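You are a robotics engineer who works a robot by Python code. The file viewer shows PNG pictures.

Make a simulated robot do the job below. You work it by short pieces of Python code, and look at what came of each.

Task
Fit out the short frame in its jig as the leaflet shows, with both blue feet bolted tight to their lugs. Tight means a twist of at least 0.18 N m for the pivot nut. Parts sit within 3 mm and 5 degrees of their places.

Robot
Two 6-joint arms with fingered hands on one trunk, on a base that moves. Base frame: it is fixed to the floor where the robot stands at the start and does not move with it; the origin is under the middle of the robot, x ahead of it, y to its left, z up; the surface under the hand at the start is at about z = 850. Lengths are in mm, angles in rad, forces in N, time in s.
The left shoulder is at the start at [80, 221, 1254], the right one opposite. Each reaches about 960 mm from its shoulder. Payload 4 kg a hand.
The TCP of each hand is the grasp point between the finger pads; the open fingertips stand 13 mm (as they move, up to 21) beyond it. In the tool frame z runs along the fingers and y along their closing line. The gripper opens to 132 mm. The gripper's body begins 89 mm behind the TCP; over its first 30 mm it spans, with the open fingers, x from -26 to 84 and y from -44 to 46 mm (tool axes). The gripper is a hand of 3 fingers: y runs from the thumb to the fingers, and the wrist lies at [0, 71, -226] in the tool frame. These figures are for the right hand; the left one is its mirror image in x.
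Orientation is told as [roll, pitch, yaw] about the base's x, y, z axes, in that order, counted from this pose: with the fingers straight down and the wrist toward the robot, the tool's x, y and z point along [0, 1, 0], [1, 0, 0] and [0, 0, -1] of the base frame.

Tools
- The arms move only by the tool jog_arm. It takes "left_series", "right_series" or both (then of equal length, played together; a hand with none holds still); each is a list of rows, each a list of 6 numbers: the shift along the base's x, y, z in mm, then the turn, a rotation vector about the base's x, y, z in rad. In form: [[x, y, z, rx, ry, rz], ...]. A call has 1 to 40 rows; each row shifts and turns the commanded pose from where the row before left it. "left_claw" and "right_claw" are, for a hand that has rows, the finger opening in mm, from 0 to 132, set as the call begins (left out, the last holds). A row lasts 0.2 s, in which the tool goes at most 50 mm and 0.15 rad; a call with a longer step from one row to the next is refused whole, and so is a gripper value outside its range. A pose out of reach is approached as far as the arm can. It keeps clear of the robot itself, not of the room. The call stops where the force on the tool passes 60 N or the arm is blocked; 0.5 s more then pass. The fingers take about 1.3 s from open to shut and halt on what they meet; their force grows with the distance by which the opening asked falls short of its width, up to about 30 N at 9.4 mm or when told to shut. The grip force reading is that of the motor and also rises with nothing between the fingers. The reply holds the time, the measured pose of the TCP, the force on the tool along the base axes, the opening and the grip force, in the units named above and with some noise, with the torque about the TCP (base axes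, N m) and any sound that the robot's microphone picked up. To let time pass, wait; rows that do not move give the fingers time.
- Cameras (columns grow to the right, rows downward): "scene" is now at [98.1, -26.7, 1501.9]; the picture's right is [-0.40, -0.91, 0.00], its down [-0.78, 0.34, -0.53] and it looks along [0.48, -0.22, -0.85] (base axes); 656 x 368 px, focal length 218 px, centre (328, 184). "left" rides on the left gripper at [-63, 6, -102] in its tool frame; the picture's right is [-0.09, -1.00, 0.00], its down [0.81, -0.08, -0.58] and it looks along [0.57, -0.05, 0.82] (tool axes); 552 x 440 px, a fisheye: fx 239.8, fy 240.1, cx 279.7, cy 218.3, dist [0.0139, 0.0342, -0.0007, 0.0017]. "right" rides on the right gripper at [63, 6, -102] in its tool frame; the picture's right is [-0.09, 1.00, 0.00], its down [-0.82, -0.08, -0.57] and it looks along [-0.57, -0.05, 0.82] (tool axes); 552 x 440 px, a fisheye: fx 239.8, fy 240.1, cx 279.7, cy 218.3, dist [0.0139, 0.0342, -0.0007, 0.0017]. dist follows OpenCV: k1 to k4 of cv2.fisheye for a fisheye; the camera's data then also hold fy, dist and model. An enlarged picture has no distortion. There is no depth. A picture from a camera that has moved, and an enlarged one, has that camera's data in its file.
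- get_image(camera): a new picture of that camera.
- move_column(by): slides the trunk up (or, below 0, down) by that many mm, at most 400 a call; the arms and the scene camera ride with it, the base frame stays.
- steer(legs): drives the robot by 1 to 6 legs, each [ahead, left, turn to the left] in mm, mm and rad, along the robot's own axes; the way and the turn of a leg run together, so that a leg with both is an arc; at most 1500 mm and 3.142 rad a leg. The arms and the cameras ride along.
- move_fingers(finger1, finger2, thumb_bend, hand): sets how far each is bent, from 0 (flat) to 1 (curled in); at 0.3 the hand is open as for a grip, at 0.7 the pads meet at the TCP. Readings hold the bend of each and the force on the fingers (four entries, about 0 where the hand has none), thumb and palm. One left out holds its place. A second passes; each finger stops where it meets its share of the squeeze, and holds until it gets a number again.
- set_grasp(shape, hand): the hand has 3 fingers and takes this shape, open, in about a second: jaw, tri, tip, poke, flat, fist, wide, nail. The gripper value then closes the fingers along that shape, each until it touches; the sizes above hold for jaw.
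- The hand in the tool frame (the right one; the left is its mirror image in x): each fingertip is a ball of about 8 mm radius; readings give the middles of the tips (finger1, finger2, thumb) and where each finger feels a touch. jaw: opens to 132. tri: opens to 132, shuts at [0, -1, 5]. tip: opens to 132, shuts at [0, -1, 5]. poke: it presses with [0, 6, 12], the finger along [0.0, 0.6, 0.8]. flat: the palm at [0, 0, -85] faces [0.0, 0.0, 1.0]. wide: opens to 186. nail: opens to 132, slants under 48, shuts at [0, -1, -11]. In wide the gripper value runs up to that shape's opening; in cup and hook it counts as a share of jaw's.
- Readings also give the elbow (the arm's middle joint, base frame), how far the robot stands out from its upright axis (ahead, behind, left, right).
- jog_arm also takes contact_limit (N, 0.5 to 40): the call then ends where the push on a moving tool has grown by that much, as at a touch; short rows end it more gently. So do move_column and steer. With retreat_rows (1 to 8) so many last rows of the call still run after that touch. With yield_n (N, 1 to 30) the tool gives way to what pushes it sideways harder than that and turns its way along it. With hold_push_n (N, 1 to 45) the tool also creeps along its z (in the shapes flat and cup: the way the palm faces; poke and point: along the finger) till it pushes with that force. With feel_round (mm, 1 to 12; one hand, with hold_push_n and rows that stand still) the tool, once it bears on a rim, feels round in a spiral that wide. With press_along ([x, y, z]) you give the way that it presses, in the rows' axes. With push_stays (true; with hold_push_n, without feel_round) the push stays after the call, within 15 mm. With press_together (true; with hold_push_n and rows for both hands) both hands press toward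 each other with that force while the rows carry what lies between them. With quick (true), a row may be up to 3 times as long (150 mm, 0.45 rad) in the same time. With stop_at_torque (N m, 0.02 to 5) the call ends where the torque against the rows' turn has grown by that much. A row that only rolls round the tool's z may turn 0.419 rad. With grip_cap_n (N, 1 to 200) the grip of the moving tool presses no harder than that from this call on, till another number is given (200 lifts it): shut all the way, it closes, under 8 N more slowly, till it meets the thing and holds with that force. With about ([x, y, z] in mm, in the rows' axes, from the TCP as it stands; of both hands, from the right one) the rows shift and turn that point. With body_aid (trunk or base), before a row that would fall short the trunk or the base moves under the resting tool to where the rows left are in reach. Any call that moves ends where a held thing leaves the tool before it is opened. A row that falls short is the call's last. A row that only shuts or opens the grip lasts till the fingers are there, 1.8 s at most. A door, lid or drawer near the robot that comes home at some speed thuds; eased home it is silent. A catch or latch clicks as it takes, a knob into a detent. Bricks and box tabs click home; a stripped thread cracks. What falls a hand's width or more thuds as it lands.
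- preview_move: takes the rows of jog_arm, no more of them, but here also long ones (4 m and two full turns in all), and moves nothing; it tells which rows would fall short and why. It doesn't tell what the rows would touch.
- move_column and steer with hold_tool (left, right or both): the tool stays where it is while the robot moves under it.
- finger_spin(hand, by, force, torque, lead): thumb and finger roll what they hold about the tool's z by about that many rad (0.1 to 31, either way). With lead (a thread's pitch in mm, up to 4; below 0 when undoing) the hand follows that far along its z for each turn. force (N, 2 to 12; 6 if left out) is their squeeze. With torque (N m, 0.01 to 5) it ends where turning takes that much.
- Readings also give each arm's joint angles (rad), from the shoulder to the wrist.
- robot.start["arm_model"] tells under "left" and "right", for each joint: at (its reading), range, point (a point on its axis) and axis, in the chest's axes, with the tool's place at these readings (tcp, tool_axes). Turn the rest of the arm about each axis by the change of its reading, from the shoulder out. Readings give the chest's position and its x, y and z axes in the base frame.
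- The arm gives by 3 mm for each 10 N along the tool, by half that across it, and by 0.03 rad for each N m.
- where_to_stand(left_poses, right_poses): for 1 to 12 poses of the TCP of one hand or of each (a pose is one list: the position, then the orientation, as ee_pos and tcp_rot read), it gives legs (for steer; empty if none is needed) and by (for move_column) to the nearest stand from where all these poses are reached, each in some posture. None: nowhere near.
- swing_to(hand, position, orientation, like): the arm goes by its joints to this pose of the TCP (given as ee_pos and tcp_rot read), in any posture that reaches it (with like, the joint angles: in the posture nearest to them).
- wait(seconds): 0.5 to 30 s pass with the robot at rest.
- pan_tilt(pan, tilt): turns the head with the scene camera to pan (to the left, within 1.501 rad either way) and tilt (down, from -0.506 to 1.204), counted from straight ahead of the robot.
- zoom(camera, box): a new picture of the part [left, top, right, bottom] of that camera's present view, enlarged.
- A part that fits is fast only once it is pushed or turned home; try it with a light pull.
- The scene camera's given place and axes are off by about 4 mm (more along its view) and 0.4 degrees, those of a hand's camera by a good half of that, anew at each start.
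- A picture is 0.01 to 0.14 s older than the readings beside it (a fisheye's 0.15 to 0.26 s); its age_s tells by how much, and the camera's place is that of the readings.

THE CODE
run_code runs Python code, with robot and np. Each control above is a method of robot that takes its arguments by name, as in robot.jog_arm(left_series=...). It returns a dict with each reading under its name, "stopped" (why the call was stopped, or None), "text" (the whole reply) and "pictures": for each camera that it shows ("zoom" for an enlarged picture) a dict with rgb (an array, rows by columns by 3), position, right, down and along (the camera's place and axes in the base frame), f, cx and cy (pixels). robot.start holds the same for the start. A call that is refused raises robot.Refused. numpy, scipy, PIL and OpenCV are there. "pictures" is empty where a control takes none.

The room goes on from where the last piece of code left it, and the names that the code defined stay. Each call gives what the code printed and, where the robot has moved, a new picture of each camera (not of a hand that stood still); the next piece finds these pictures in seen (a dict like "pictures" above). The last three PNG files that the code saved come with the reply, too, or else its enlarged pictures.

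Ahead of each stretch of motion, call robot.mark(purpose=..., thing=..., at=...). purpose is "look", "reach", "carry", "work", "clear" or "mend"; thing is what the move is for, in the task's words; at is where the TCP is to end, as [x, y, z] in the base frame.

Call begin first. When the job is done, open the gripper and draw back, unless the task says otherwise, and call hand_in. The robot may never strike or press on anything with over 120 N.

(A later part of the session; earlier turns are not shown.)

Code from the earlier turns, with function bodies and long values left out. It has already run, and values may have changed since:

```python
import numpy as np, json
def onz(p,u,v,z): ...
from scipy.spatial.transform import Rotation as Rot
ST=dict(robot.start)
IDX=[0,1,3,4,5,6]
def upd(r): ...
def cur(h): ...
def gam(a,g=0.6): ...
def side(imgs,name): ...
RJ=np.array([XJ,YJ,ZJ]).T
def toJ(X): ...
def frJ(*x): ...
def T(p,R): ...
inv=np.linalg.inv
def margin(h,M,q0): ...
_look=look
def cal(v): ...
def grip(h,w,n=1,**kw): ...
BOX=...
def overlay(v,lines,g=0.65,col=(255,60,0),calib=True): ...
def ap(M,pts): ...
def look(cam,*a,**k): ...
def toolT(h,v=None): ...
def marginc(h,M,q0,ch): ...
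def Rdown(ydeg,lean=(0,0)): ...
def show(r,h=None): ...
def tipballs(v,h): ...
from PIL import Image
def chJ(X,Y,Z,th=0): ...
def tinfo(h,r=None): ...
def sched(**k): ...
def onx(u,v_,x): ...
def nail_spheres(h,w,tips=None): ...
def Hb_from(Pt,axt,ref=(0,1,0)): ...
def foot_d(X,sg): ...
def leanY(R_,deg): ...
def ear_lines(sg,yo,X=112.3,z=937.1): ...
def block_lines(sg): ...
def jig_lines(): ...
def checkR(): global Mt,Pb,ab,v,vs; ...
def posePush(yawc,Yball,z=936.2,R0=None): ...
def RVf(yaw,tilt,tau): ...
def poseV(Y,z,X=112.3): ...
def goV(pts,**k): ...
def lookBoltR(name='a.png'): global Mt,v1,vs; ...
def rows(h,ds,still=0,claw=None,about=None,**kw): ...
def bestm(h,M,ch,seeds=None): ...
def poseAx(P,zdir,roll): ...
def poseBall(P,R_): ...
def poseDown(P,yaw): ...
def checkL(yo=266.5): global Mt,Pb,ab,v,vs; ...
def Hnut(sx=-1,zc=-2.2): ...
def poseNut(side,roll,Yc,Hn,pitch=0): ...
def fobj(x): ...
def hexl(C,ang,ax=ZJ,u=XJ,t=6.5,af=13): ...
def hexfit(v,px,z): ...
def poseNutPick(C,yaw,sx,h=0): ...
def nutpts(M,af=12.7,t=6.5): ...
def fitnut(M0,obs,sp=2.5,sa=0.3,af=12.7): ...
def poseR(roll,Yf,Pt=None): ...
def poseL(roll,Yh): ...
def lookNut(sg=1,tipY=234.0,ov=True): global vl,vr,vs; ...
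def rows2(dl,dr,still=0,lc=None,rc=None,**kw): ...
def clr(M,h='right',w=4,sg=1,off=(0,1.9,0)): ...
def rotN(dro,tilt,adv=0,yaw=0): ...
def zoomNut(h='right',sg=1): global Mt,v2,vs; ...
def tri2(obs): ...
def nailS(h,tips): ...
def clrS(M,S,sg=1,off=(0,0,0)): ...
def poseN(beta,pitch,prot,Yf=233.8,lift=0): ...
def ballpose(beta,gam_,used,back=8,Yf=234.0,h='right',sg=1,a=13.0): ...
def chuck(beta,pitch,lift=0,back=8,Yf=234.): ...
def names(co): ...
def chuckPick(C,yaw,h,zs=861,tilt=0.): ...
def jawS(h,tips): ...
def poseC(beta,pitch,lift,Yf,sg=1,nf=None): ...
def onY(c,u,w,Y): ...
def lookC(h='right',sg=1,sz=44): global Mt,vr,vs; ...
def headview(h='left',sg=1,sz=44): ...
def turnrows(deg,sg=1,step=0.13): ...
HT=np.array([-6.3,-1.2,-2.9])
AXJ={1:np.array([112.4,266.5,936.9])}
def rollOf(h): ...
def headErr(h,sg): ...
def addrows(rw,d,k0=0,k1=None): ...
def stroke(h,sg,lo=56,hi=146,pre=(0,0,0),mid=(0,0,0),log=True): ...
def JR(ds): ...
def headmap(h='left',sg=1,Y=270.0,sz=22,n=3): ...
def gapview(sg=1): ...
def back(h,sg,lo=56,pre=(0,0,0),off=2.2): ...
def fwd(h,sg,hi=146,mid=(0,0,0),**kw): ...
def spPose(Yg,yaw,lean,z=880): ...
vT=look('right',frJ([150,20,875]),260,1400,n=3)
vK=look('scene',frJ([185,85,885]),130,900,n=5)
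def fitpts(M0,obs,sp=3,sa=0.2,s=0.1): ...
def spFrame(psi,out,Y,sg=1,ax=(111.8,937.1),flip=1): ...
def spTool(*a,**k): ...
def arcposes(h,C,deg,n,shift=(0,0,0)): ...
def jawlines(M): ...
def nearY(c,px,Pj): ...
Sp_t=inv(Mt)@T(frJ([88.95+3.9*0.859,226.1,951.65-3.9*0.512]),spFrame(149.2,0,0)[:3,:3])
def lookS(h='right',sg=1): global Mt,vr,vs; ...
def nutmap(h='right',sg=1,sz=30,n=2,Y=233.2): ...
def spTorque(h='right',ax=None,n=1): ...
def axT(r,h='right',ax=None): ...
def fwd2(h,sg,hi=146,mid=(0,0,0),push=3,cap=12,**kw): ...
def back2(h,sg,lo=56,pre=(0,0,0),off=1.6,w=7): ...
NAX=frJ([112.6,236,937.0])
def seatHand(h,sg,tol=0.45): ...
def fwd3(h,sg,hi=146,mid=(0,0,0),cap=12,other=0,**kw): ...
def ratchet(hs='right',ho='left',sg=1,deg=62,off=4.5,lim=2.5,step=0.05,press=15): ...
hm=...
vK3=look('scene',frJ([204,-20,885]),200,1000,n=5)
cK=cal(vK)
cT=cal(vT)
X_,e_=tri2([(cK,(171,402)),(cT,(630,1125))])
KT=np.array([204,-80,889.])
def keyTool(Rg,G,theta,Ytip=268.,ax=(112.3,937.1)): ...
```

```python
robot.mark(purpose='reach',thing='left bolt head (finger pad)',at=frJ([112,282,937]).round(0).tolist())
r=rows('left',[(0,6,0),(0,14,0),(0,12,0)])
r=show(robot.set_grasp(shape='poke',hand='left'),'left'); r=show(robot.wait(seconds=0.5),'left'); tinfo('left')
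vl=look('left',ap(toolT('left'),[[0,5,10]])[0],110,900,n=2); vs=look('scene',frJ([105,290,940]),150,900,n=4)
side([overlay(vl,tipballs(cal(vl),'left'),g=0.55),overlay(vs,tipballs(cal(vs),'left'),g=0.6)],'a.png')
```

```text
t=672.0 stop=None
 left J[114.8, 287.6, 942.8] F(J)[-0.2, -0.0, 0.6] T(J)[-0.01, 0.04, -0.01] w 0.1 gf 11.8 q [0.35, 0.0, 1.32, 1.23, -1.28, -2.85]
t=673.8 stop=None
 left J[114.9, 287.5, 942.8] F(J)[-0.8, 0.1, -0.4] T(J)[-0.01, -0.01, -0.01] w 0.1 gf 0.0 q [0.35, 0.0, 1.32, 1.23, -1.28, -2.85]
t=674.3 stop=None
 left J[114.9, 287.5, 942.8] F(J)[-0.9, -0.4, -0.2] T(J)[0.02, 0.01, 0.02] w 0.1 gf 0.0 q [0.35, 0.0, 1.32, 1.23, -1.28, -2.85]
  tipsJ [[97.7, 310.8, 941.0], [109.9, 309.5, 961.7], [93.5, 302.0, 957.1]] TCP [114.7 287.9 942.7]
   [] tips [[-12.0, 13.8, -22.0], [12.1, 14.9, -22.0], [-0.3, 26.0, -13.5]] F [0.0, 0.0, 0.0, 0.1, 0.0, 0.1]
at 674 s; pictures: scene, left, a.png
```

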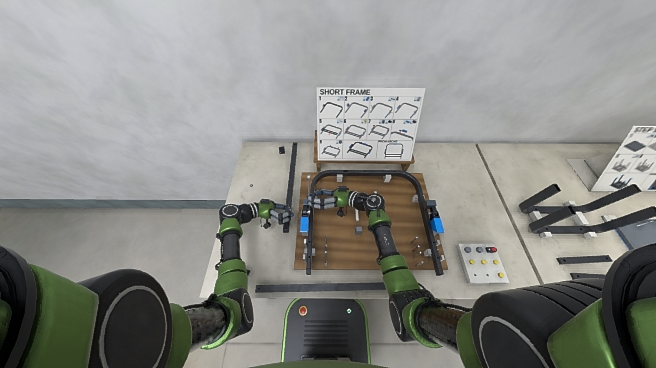

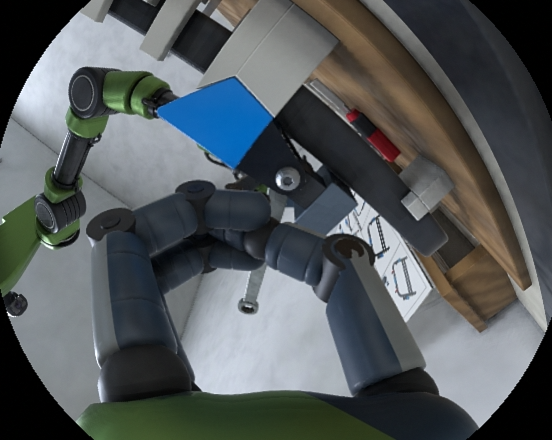

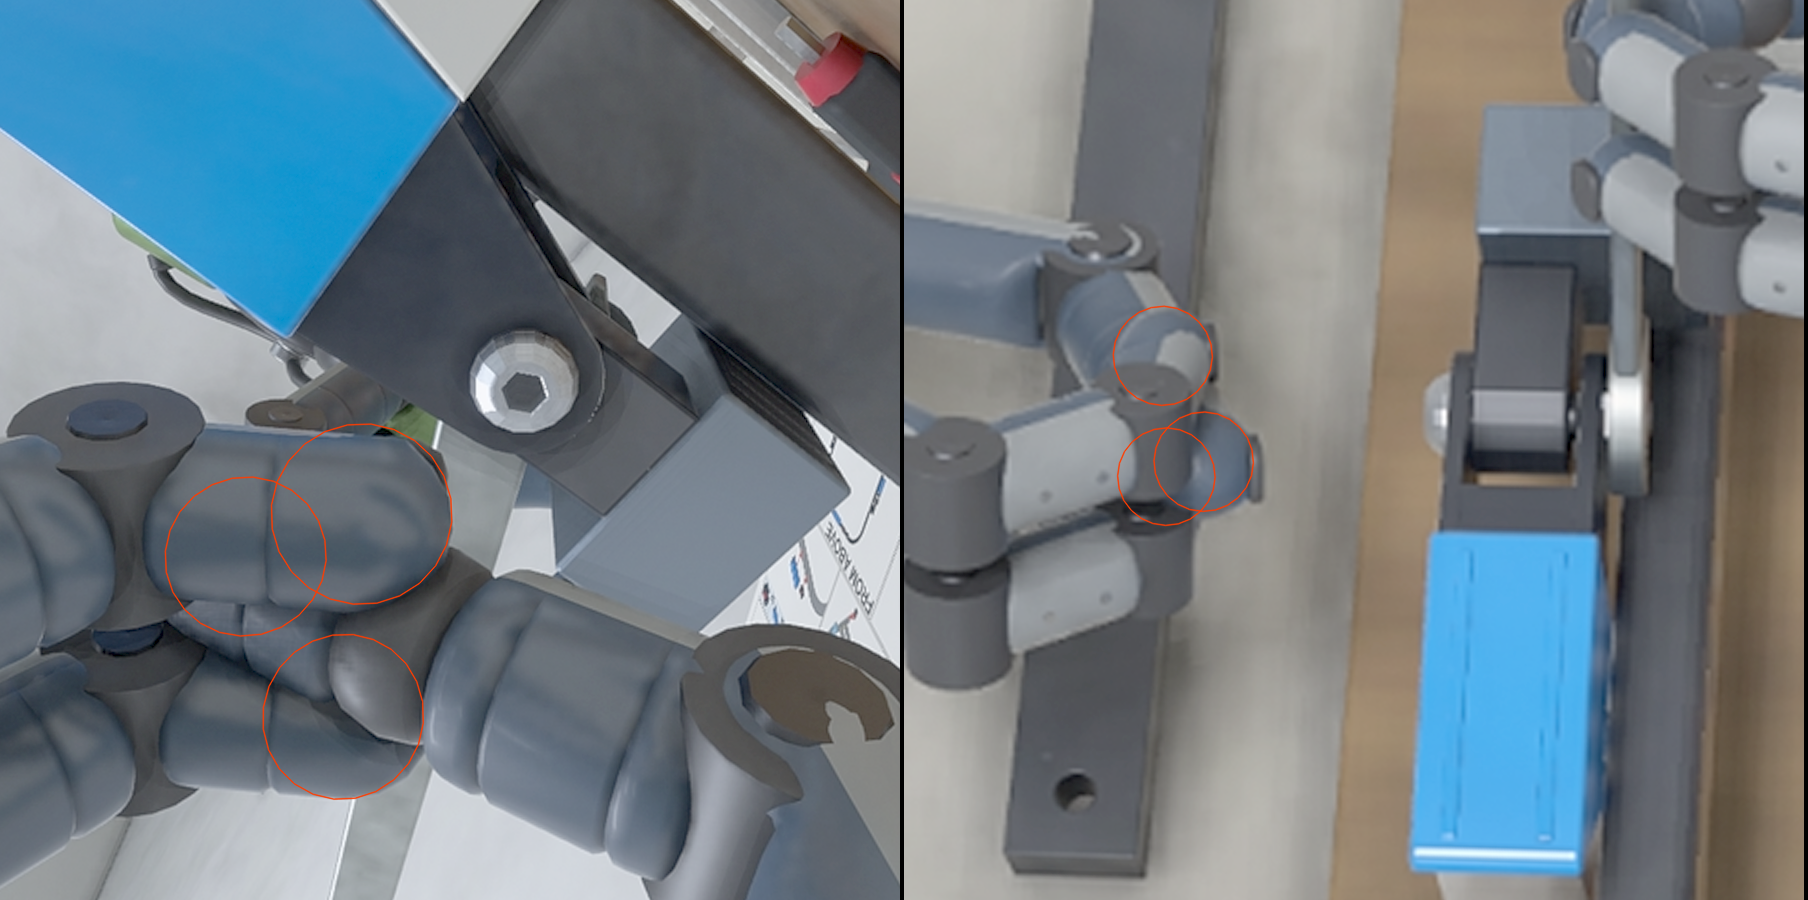

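```python
print([l for l in ST['text'].split('\n') if l.startswith('left_')])
r=grip('left',132,n=2); tinfo('left'); print(r['left_bend'],r['left_shape'])
vl=look('left',ap(toolT('left'),[[0,5,10]])[0],110,900,n=2); vs=look('scene',frJ([105,290,940]),150,900,n=4)
side([overlay(vl,tipballs(cal(vl),'left'),g=0.55),overlay(vs,tipballs(cal(vs),'left'),g=0.6)],'a.png')
```

```text
['left_ee_pos: [600.5, 26.7, 942.8]', 'left_tcp_rot: [1.53, -0.579, 2.969]', 'left_contact_force: [-1.0, -0.3, -0.2]', 'left_mean force: [-0.14, 0.15, -0.36]', 'left_torque: [0.02, 0.01, 0.02]', 'left_width: 0.1', 'left_finger_force: 0.0', 'left_shape: poke', 'left_bend: [0.75, 0.75, 0.77]', 'left_finger forces: [0.0, 0.0, 0.0, 0.1, 0.0, 0.1]', 'left_fingertips: [[-12.0, 13.8, -22.0], [12.1, 14.9, -22.0], [-0.3, 26.0, -13.5]]', 'left_joint angles: [0.347, 0.003, 0.0, 1.323, 1.232, -1.281, -2.85]', 'left_elbow: [268.2, 192.8, 1109.1]']
t=674.8 stop=None
 left J[114.9, 287.5, 942.8] F(J)[0.7, -0.7, 0.4] T(J)[0.02, 0.01, 0.02] w 0.1 gf 0.0 q [0.35, 0.0, 1.32, 1.23, -1.28, -2.85]
  tips [[-12.0, 13.8, -22.0], [12.1, 14.9, -22.0], [-0.3, 26.0, -13.5]] forces [0.1, 0.1, 0.0, 0.0, 0.1, 0.1]
  tipsJ [[97.7, 310.9, 941.0], [109.9, 309.5, 961.7], [93.4, 302.0, 957.1]] TCP [114.7 287.9 942.7]
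   [] tips [[-12.0, 13.8, -22.0], [12.1, 14.9, -22.0], [-0.3, 26.0, -13.5]] F [0.1, 0.1, 0.0, 0.0, 0.1, 0.1]
[0.75, 0.75, 0.77] poke
at 675 s; pictures: scene, a.png
```

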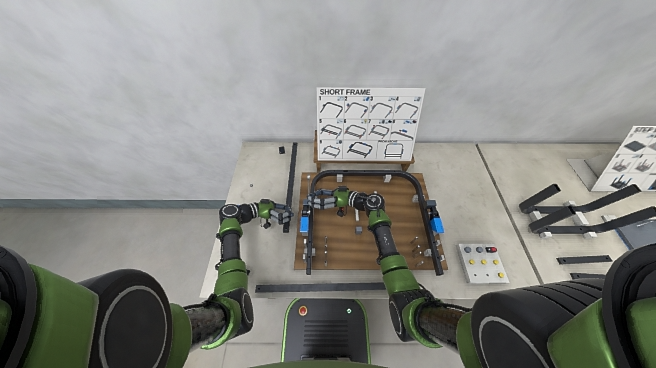

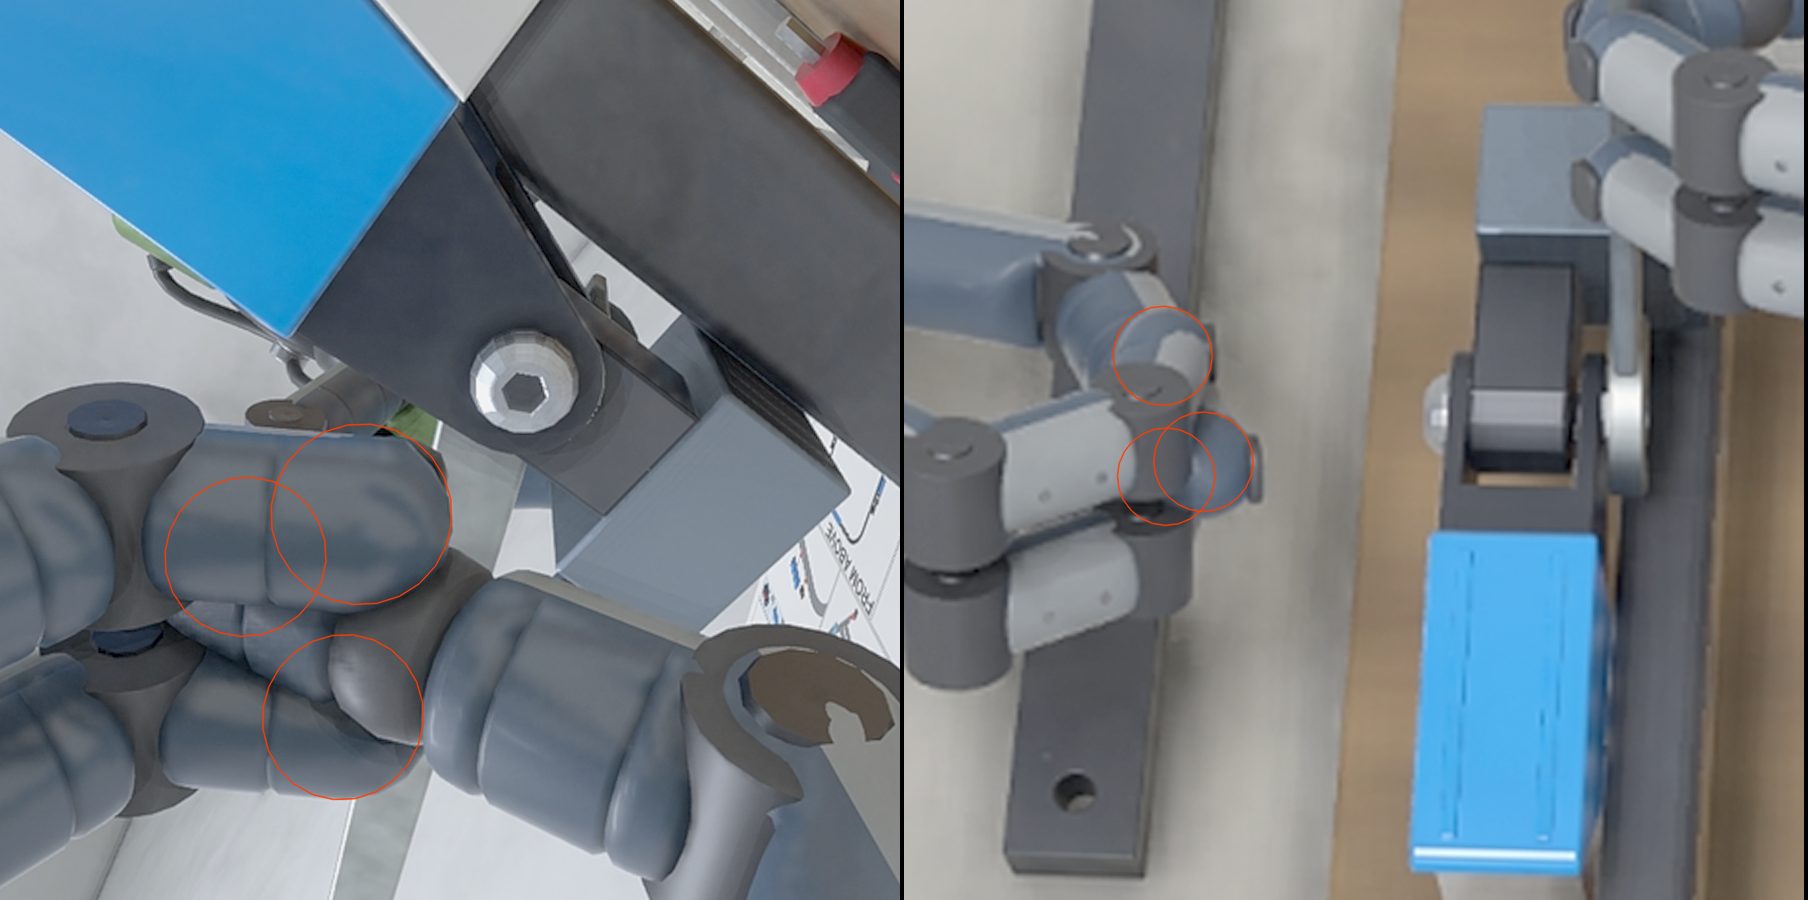

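```python
LEG=np.array([144.0,106.6,872.3])
def legFrame(theta,Ytip,sg=1,ax=(112.3,937.1)):
    """key frame: x along the short leg to its tip, z down as it lies, long shaft along -y"""
    R_=np.array([[0,-sg,0],[-sg,0,0],[0,0,-1.]]).T
    return T(frJ([ax[0],sg*Ytip,ax[1]]),RJ@Rot.from_rotvec([0,-np.radians(theta),0]).as_matrix()@R_)
KEY_REST=T(frJ(LEG),RJ@np.array([[-1,0,0],[0,1,0],[0,0,-1.]]).T)
def keyGrip(yaw,lean=0): 
    R_=Rdown(yaw)@Rot.from_rotvec([0,np.radians(lean),0]).as_matrix(); return T(frJ([178,106.7,873.0])-R_@[0,-0.5,4.6],R_)
seeds=[[0,0.3,0,1.5,0,-1.2,c] for c in(-2.7,2.7)]
for ch in((-350,172,1484),(-350,172,1570),(-430,172,1484),(-430,210,1484),(-430,210,1570)):
  for yaw,lean in((90,0),(80,0),(90,-10)):
    Kt=inv(keyGrip(yaw,lean))@KEY_REST; C_=chJ(*ch)
    o=[]
    for th in(-25,0,25,50,70):
        m,q=max([marginc('left',legFrame(th,268)@inv(Kt),s_,C_) for s_ in seeds],key=lambda k:k[0]); o.append((th,round(float(m),2),q[IDX][[1,4,5]].round(2).tolist()))
    print(ch,yaw,lean,'pick',round(marginc('left',keyGrip(yaw,lean),[-0.44,0.33,0,1.23,0.65,-1.29,1.9],C_)[0],2),o)
```

```text
Traceback (most recent call last):
  File "code265", line 15, in <module>
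    m,q=max([marginc('left',legFrame(th,268)@inv(Kt),s_,C_) for s_ in seeds],key=lambda k:k[0]); o.append((th,round(float(m),2),q[IDX][[1,4,5]].round(2).tolist()))
                                                                                                                                ~^^^^^
TypeError: list indices must be integers or slices, not list
at 675 s; pictures: none, as the robot has not moved
```

```python
import inspect
from PIL import Image
r=robot.get_image(camera='scene'); a=r['pictures']['scene']['rgb']
Image.fromarray(a).resize((1312,736),Image.LANCZOS).save('s.png')
r=robot.get_image(camera='left'); b=r['pictures']['left']['rgb']
r=robot.get_image(camera='right'); c=r['pictures']['right']['rgb']
Image.fromarray(np.hstack([b,c])).resize((1656,660),Image.LANCZOS).save('h.png')
v=look('scene',frJ([140,200,930]),260,'a.png') if False else None
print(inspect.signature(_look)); print(BOX.keys())
print(r['text'][:3000])
```

```text
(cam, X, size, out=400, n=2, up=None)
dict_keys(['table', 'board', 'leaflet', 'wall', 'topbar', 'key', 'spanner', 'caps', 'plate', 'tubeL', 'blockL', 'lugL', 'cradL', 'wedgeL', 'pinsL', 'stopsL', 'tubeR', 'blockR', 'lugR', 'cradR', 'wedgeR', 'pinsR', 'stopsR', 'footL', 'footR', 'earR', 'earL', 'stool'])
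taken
at 675 s; pictures: s.png, h.png
```

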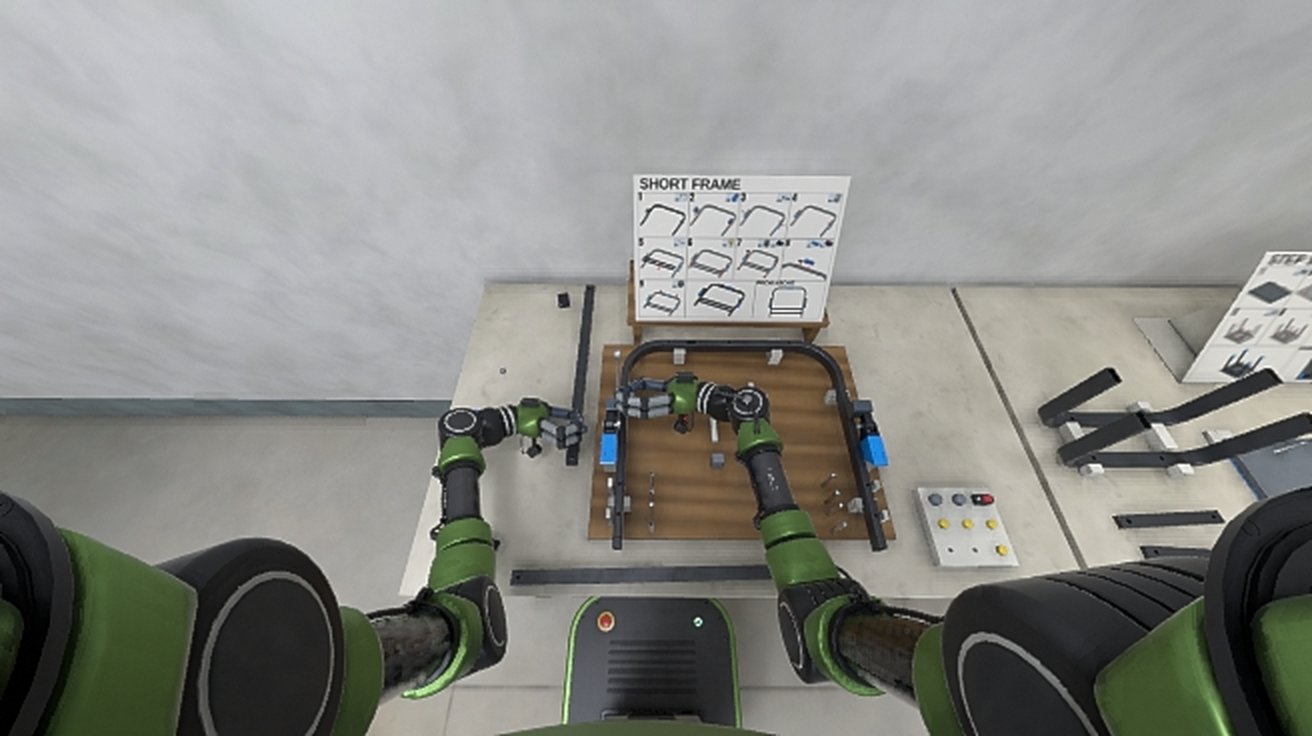

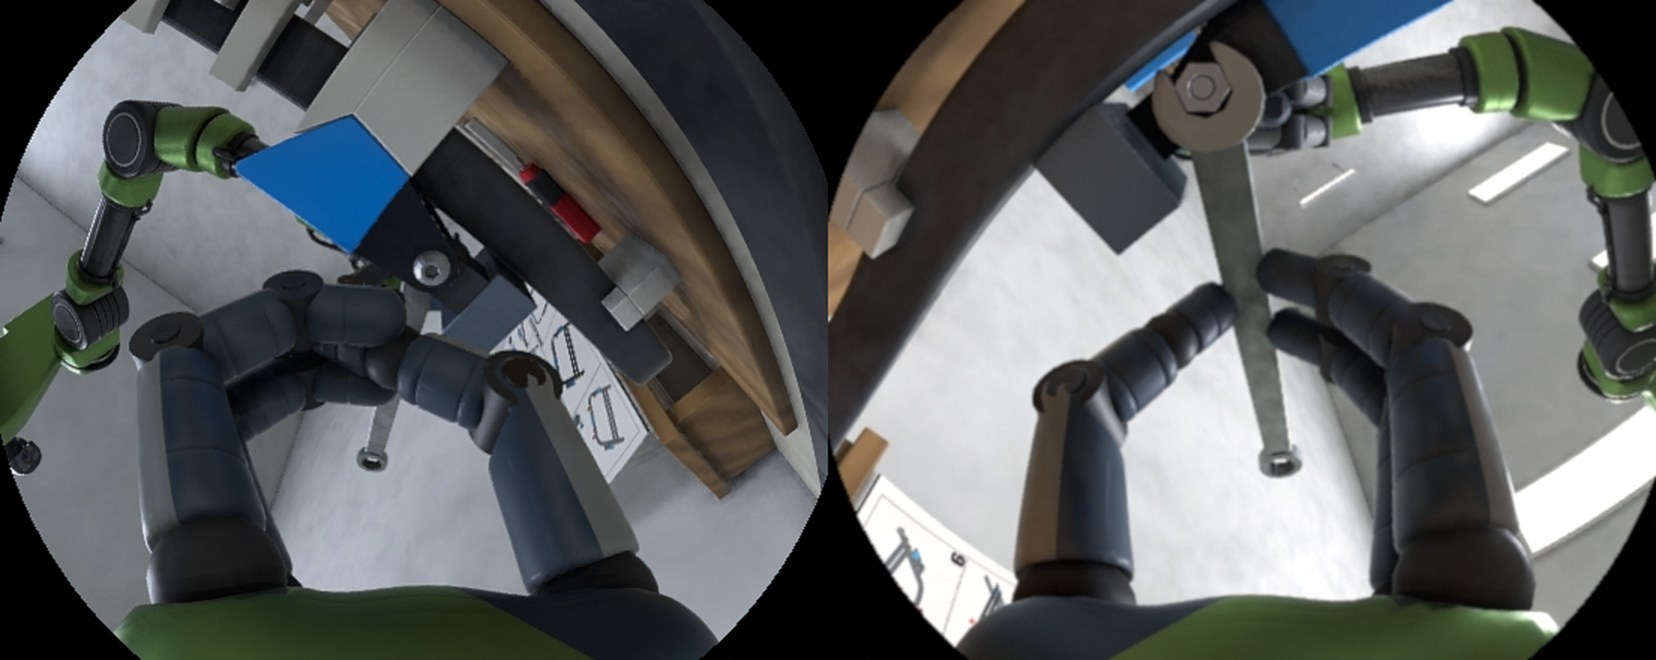

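```python
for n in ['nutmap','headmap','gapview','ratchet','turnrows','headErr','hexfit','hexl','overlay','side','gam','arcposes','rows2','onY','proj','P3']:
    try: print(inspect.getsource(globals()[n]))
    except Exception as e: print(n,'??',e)
print(Sp_t.round(2)); print(AXJ, HT)
v=look('right',NAX,50,out=700,n=3); side([gam(v['rgb'])] if 'gam' in globals() else [v['rgb']],'a.png')
```

```text
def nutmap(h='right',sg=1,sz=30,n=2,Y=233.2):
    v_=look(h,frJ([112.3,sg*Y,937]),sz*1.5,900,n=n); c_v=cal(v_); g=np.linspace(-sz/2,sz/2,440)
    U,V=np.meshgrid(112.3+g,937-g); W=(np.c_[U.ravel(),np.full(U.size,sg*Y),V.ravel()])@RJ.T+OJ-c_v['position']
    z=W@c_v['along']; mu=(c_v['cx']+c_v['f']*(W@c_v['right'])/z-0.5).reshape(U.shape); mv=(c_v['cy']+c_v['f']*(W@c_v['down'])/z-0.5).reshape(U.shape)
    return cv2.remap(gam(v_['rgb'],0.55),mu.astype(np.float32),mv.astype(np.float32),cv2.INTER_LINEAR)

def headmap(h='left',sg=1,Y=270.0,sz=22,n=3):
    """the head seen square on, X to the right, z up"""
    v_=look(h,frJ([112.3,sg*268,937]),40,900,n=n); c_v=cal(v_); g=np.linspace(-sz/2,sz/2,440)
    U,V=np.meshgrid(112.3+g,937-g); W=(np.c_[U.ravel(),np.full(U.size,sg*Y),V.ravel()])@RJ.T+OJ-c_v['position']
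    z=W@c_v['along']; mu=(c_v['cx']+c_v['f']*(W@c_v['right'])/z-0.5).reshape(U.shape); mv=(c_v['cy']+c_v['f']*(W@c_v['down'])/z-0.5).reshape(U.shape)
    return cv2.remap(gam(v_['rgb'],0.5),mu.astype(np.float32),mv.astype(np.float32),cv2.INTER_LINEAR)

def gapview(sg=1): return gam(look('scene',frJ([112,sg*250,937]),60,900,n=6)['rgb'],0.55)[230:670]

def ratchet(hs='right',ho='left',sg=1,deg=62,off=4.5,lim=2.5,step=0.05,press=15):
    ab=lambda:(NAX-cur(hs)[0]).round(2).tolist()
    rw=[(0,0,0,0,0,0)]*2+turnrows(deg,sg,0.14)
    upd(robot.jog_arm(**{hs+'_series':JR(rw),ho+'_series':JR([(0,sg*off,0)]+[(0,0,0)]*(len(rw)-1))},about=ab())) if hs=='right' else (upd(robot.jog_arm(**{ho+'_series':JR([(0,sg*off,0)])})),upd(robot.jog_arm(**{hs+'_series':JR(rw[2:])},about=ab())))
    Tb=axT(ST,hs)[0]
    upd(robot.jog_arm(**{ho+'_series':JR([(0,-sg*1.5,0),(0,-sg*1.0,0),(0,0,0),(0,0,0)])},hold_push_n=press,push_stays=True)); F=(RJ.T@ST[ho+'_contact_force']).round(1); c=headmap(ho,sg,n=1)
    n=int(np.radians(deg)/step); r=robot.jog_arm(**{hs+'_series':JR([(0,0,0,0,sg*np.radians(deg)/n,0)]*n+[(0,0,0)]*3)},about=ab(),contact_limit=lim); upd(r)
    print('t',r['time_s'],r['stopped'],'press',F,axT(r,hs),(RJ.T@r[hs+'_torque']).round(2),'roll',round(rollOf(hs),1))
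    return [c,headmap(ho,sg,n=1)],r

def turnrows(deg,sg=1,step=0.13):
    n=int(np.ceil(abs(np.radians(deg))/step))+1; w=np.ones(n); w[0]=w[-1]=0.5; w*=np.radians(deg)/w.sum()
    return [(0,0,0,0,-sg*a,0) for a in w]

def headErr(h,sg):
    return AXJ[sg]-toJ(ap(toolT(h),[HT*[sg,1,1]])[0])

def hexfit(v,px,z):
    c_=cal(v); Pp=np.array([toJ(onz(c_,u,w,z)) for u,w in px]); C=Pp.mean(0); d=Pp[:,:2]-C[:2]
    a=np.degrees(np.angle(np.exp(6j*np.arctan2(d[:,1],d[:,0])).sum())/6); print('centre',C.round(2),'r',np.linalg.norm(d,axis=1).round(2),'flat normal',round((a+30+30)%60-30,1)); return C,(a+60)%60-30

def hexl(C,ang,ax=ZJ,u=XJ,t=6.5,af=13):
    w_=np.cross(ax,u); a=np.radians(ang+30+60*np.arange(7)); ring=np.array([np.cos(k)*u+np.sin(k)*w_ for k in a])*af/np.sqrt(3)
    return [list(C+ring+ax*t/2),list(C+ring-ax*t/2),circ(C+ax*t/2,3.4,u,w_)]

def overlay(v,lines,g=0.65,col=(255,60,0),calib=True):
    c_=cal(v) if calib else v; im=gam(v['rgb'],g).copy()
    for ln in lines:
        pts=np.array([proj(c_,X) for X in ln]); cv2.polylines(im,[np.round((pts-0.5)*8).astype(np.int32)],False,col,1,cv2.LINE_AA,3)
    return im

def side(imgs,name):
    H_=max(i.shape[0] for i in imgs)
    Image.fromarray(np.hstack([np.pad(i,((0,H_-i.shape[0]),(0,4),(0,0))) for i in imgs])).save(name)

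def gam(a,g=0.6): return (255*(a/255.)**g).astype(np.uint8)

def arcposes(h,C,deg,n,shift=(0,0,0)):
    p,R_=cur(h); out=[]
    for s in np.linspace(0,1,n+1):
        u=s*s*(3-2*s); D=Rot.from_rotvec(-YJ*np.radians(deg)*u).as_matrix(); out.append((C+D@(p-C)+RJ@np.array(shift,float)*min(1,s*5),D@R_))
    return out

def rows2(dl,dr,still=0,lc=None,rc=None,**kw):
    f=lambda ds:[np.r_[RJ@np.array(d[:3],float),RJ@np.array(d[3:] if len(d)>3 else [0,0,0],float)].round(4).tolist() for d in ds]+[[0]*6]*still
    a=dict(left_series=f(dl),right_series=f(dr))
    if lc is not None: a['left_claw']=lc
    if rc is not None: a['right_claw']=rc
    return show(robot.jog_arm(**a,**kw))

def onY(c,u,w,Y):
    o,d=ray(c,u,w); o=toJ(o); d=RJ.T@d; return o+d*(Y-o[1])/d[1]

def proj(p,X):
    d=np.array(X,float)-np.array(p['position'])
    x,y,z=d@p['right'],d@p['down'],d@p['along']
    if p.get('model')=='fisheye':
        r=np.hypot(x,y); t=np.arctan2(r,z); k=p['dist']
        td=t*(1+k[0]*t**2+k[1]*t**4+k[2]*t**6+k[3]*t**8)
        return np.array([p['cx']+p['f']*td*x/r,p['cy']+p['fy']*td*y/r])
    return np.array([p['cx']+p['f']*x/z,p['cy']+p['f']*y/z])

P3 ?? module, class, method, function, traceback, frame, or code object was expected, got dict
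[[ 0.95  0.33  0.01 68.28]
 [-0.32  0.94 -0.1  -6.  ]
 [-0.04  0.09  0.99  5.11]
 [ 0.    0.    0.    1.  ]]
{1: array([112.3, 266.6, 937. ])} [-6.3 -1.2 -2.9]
at 675 s; pictures: a.png
```

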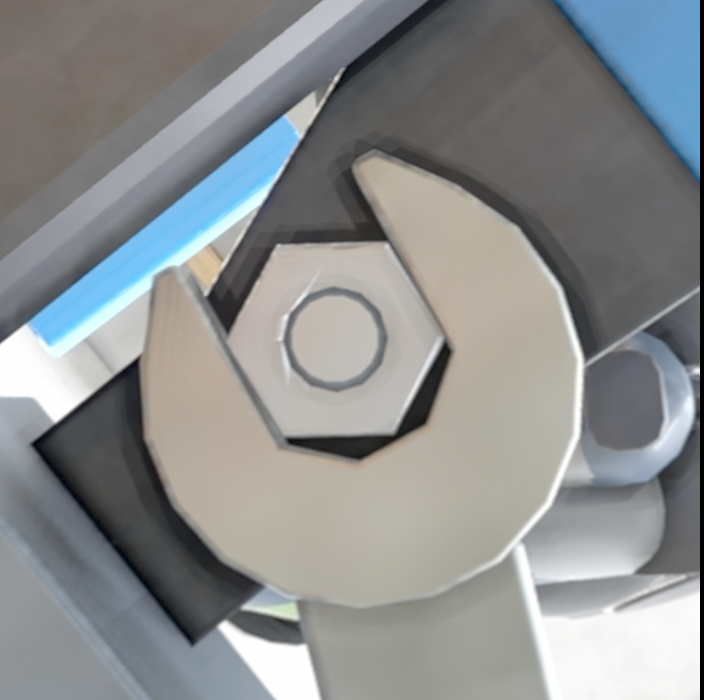

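```python
robot.mark(purpose='reach',thing='left bolt head, to hold it while the nut is turned',at=frJ([112.3,272,937]).round().tolist())
r=robot.set_grasp(shape='nail',hand='left'); show(r,'left')
Mt=toolT('left'); p=toJ(Mt[:3,3]); print(p)
d=np.array([112.3,281,937.0])-p
r=rows('left',[(0,0,0)]*4+[tuple(d/3)]*3,still=2,claw=0,grip_cap_n=12); tinfo('left',r)
v=look('left',frJ([112.3,268,937]),70,out=600,n=2); s=look('scene',frJ([112.3,262,937]),90,out=600,n=3); side([gam(v['rgb']),gam(s['rgb'])],'a.png')
```

```text
t=675.7 stop=None
 left J[114.9, 287.5, 942.8] F(J)[-1.2, -1.0, -0.1] T(J)[-0.02, 0.02, 0.0] w 132.0 gf 0.0 q [0.35, 0.0, 1.32, 1.23, -1.28, -2.85]
[114.66 287.88 942.75]
t=682.5 stop=None
 left J[111.9, 281.1, 937.5] F(J)[0.5, 0.3, -0.1] T(J)[-0.01, -0.05, -0.02] w 0.3 gf 12.8 q [0.33, -0.0, 1.31, 1.24, -1.26, -2.86]
  tipsJ [[103.9, 293.4, 929.1], [117.3, 292.7, 948.8], [117.7, 295.1, 935.5]] TCP [112.1 281.2 937.2]
   [] tips [[-12.0, 2.8, -11.5], [11.9, 2.3, -12.1], [0.8, -5.2, -14.1]] F [0.1, 0.0, 0.0, 0.1, 0.1, 0.0]
at 683 s; pictures: scene, left, a.png
```

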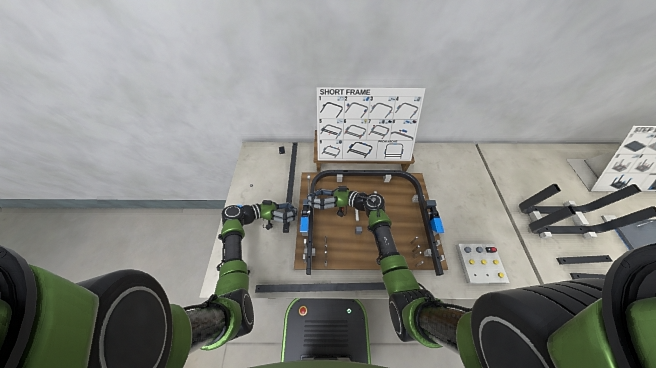

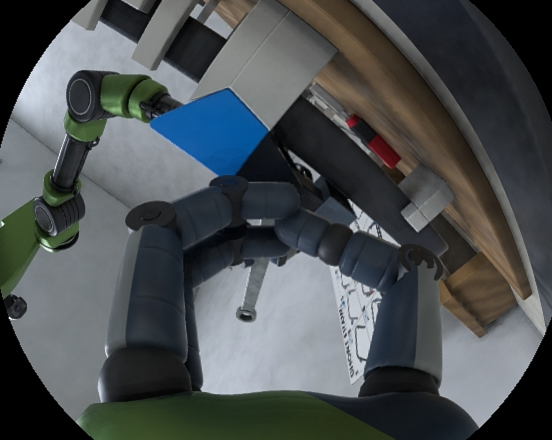

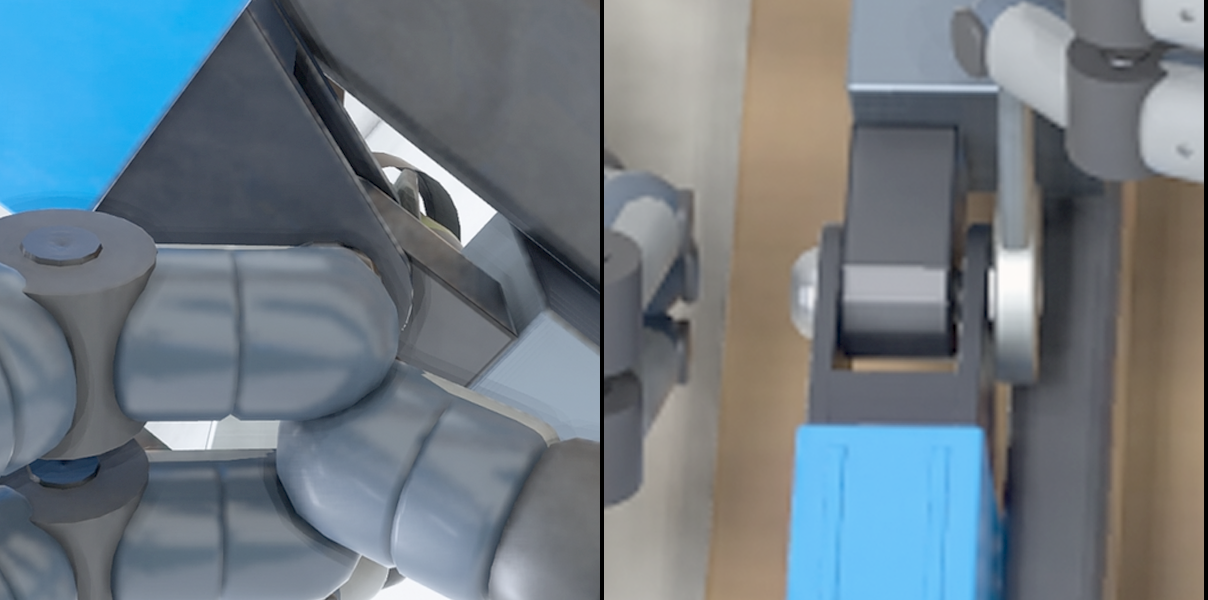

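```python
robot.mark(purpose='work',thing='left bolt head: hold it against the ear',at=frJ([112.3,265,937]).round().tolist())
r=rows('left',[(0,-5,0),(0,-5,0),(0,-3,0),(0,-2,0)],contact_limit=4)
r=robot.jog_arm(left_series=JR([(0,0,0)]*4),hold_push_n=10,push_stays=True); show(r); tinfo('left',r)
Mr=toolT('right'); Sj=Mr@Sp_t
def spState(h='right'):
    M=toolT(h)@Sp_t; u=-(RJ.T@M[:3,0]); return toJ(M[:3,3]),np.degrees(np.arctan2(u[2],u[0])),RJ.T@M[:3,2]
print(spState())
s=look('scene',frJ([112.3,255,937]),60,out=600,n=4); side([gam(s['rgb']),nutmap(sz=40)],'a.png')
```

```text
t=683.7 stop=None
 left J[112.3, 266.5, 936.6] F(J)[0.3, -0.6, -0.4] T(J)[0.04, 0.01, 0.0] w 0.3 gf 12.1 q [0.29, -0.02, 1.33, 1.24, -1.23, -2.85]
t=684.8 stop=None
 left J[112.4, 264.8, 937.4] F(J)[1.4, 8.0, -1.4] T(J)[-0.03, -0.01, 0.04] w 0.3 gf 12.0 q [0.28, -0.02, 1.33, 1.25, -1.22, -2.84]
 right J[142.2, 229.7, 999.5] F(J)[0.5, 1.0, -0.3] T(J)[-0.01, -0.01, -0.04] w 10.8 gf 26.0 q [-0.13, 0.0, 1.42, -1.8, 0.88, 0.47]
  tipsJ [[104.8, 277.7, 928.1], [118.2, 277.2, 948.4], [116.7, 280.3, 935.5]] TCP [112.5 264.4 936.9]
   ['left_touch: [-, -, [2.6, -0.5, -9.2]]'] tips [[-12.3, 1.9, -12.6], [12.0, 1.8, -13.4], [0.2, -3.9, -16.0]] F [0.0, 0.0, 0.0, 0.0, 14.7, 0.1]
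(array([113.59, 236.  , 937.2 ]), np.float64(79.52486821345478), array([ 0.01,  1.  , -0.  ]))
at 685 s; pictures: scene, left, a.png
```

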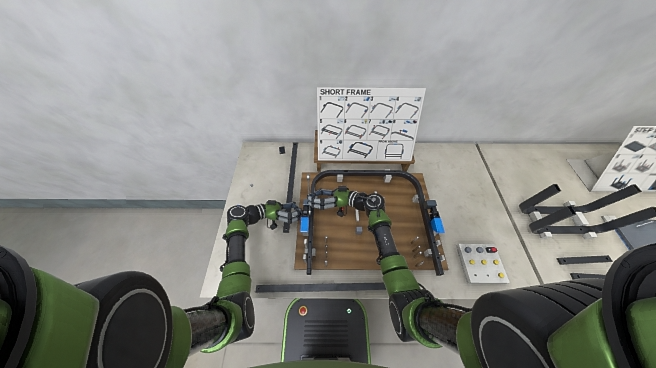

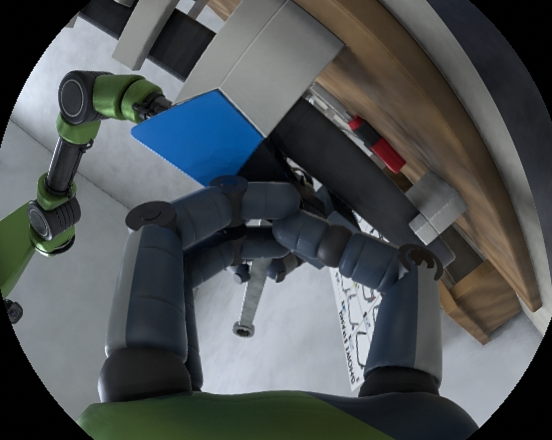

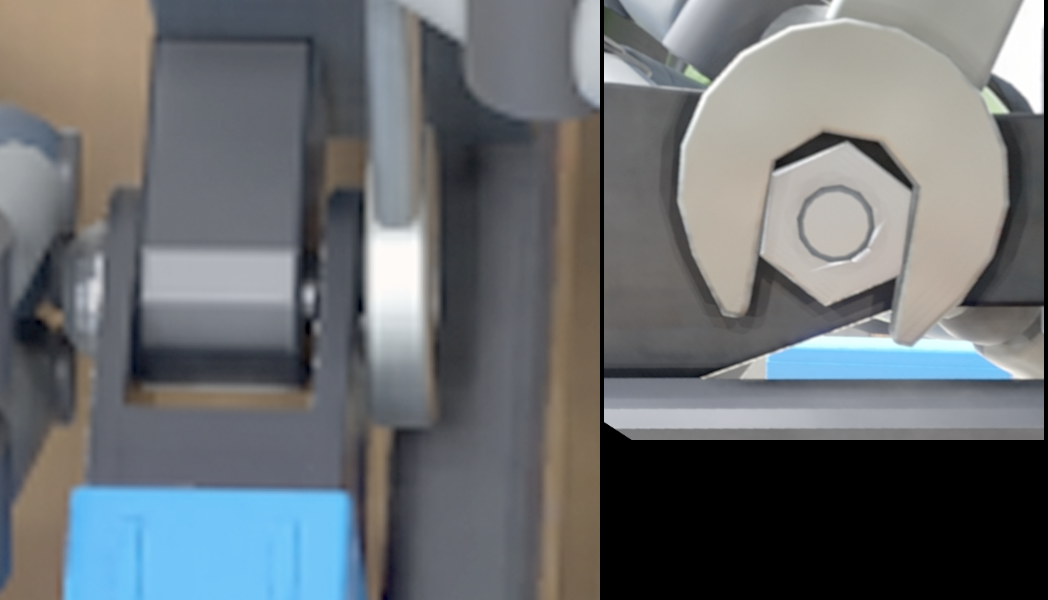

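```python
NAX=frJ([113.4,236,936.8])
def uvec(psi): a=np.radians(psi); return np.array([np.cos(a),0,np.sin(a)])
def offswing(h,sg,psi,deg,out=15.5):
    u=uvec(psi); rw=[tuple(u*out*0.45),tuple(u*out*0.55)]+turnrows(deg,sg,0.14)+[(0,0,0)]*2
    r=robot.jog_arm(**{h+'_series':JR(rw)},about=(NAX-RJ@u*out-cur(h)[0]).round(2).tolist()); show(r); return r
robot.mark(purpose='work',thing='left pivot nut: ratchet it down with the spanner',at=frJ([60,230,990]).round().tolist())
r=offswing('right',1,81,60); print(spState())
side([nutmap(sz=50,n=3)],'a.png')
```

```text
t=687.5 stop=None
 left J[112.6, 264.4, 937.4] F(J)[1.4, 9.1, -2.2] T(J)[-0.01, 0.03, 0.01] w 0.3 gf 11.6 q [0.28, -0.02, 1.33, 1.25, -1.21, -2.84]
 right J[61.6, 230.0, 1003.1] F(J)[0.2, -0.3, -0.2] T(J)[0.0, 0.0, -0.01] w 10.5 gf 26.3 q [-0.16, -0.16, 1.45, -1.01, 1.04, -1.0]
(array([101.23, 236.15, 947.32]), np.float64(139.61358427087373), array([0., 1., 0.]))
at 688 s; pictures: scene, right, a.png
```

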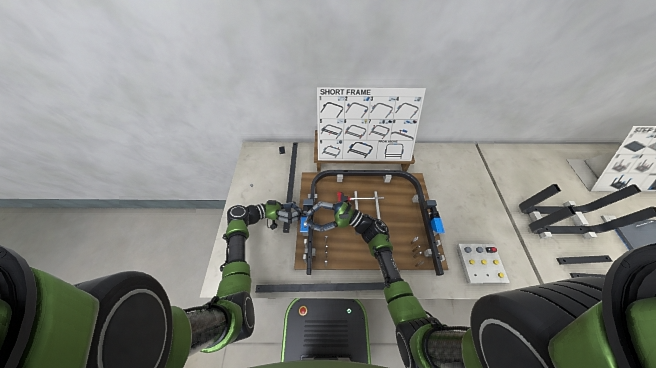

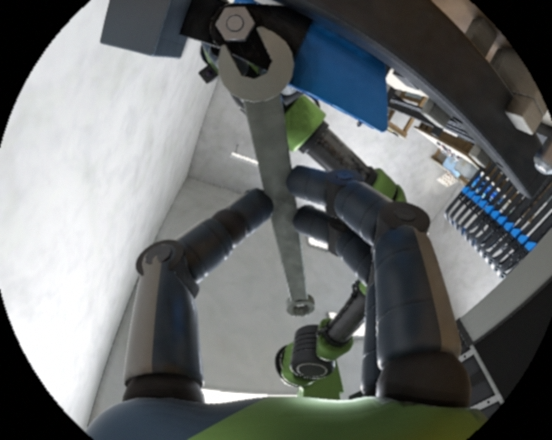

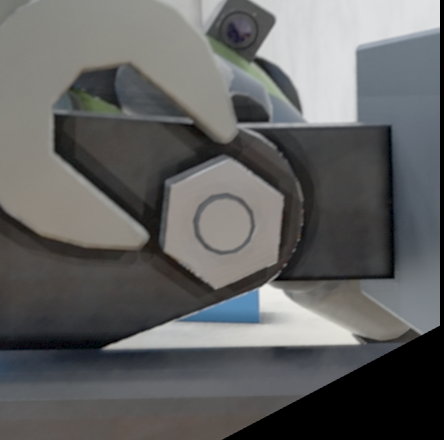

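```python
def onswing(h,sg,psi,dpsi,out=15.5,lat=0.0,lim=2.5):
    u=uvec(psi+dpsi); n_=uvec(psi+dpsi+90)
    if abs(dpsi)>0.5 or lat: upd(robot.jog_arm(**{h+'_series':JR([(0,0,0,0,-sg*np.radians(dpsi),0),tuple(n_*lat)])},about=(NAX-cur(h)[0]).round(2).tolist()))
    r=robot.jog_arm(**{h+'_series':JR([tuple(-u*out/6)]*6+[(0,0,0)]*2)},contact_limit=lim); show(r,h); print(spState(h)); return r
def swing(h,sg,deg,step=0.06,lim=2.5,**kw):
    n=int(np.ceil(np.radians(abs(deg))/step)); r=robot.jog_arm(**{h+'_series':JR([(0,0,0,0,sg*np.radians(deg)/n,0)]*n+[(0,0,0)]*3)},about=(NAX-cur(h)[0]).round(2).tolist(),contact_limit=lim,**kw)
    show(r,h); print(spState(h),'axT',axT(r,h)); return r
r=onswing('right',1,139.5,5); m1=nutmap(sz=50,n=2); side([m1],'a.png')
```

```text
t=690.2 stop=None
 right J[67.9, 230.1, 988.7] F(J)[-0.3, 0.3, 0.0] T(J)[0.04, -0.02, -0.04] w 10.5 gf 25.9 q [-0.16, -0.11, 1.35, -0.96, 1.12, -1.13]
(array([112.86, 236.13, 936.59]), np.float64(144.63828177877113), array([0.01, 1.  , 0.01]))
at 690 s; pictures: scene, right, a.png
```

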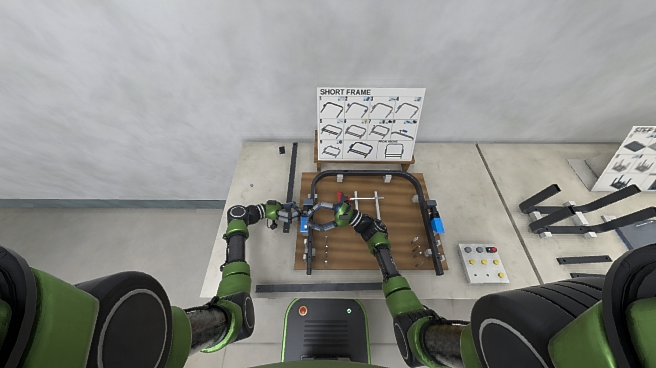

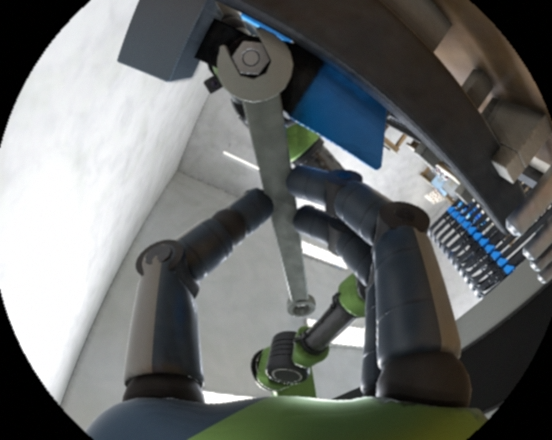

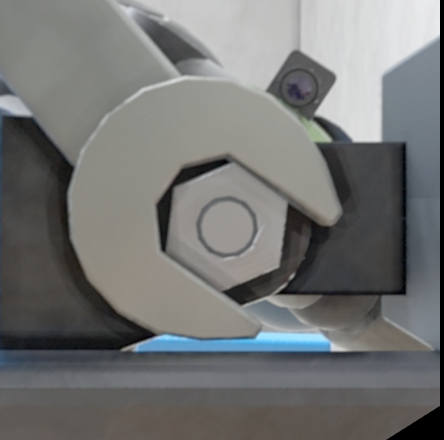

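```python
r=swing('right',1,66); m1=nutmap(sz=50,n=1); g1=gapview(1)
if not r['stopped'] and axT(r)[0]>-0.08:
    psi=spState()[1]; r=offswing('right',1,psi+1,64.5); print(spState())
side([m1,nutmap(sz=50,n=2),g1],'a.png')
```

```text
t=695.1 stop=None
 right J[141.9, 231.8, 999.7] F(J)[0.1, -0.4, -0.4] T(J)[-0.02, -0.08, -0.01] w 10.3 gf 26.0 q [-0.13, 0.0, 1.43, -1.82, 0.88, 0.5]
(array([112.67, 237.43, 938.1 ]), np.float64(78.65587414217818), array([ 0.01,  1.  , -0.01])) axT (-0.08445145572684085, array([-0.53, -0.13, -1.13]))
at 695 s; pictures: scene, right, a.png
```

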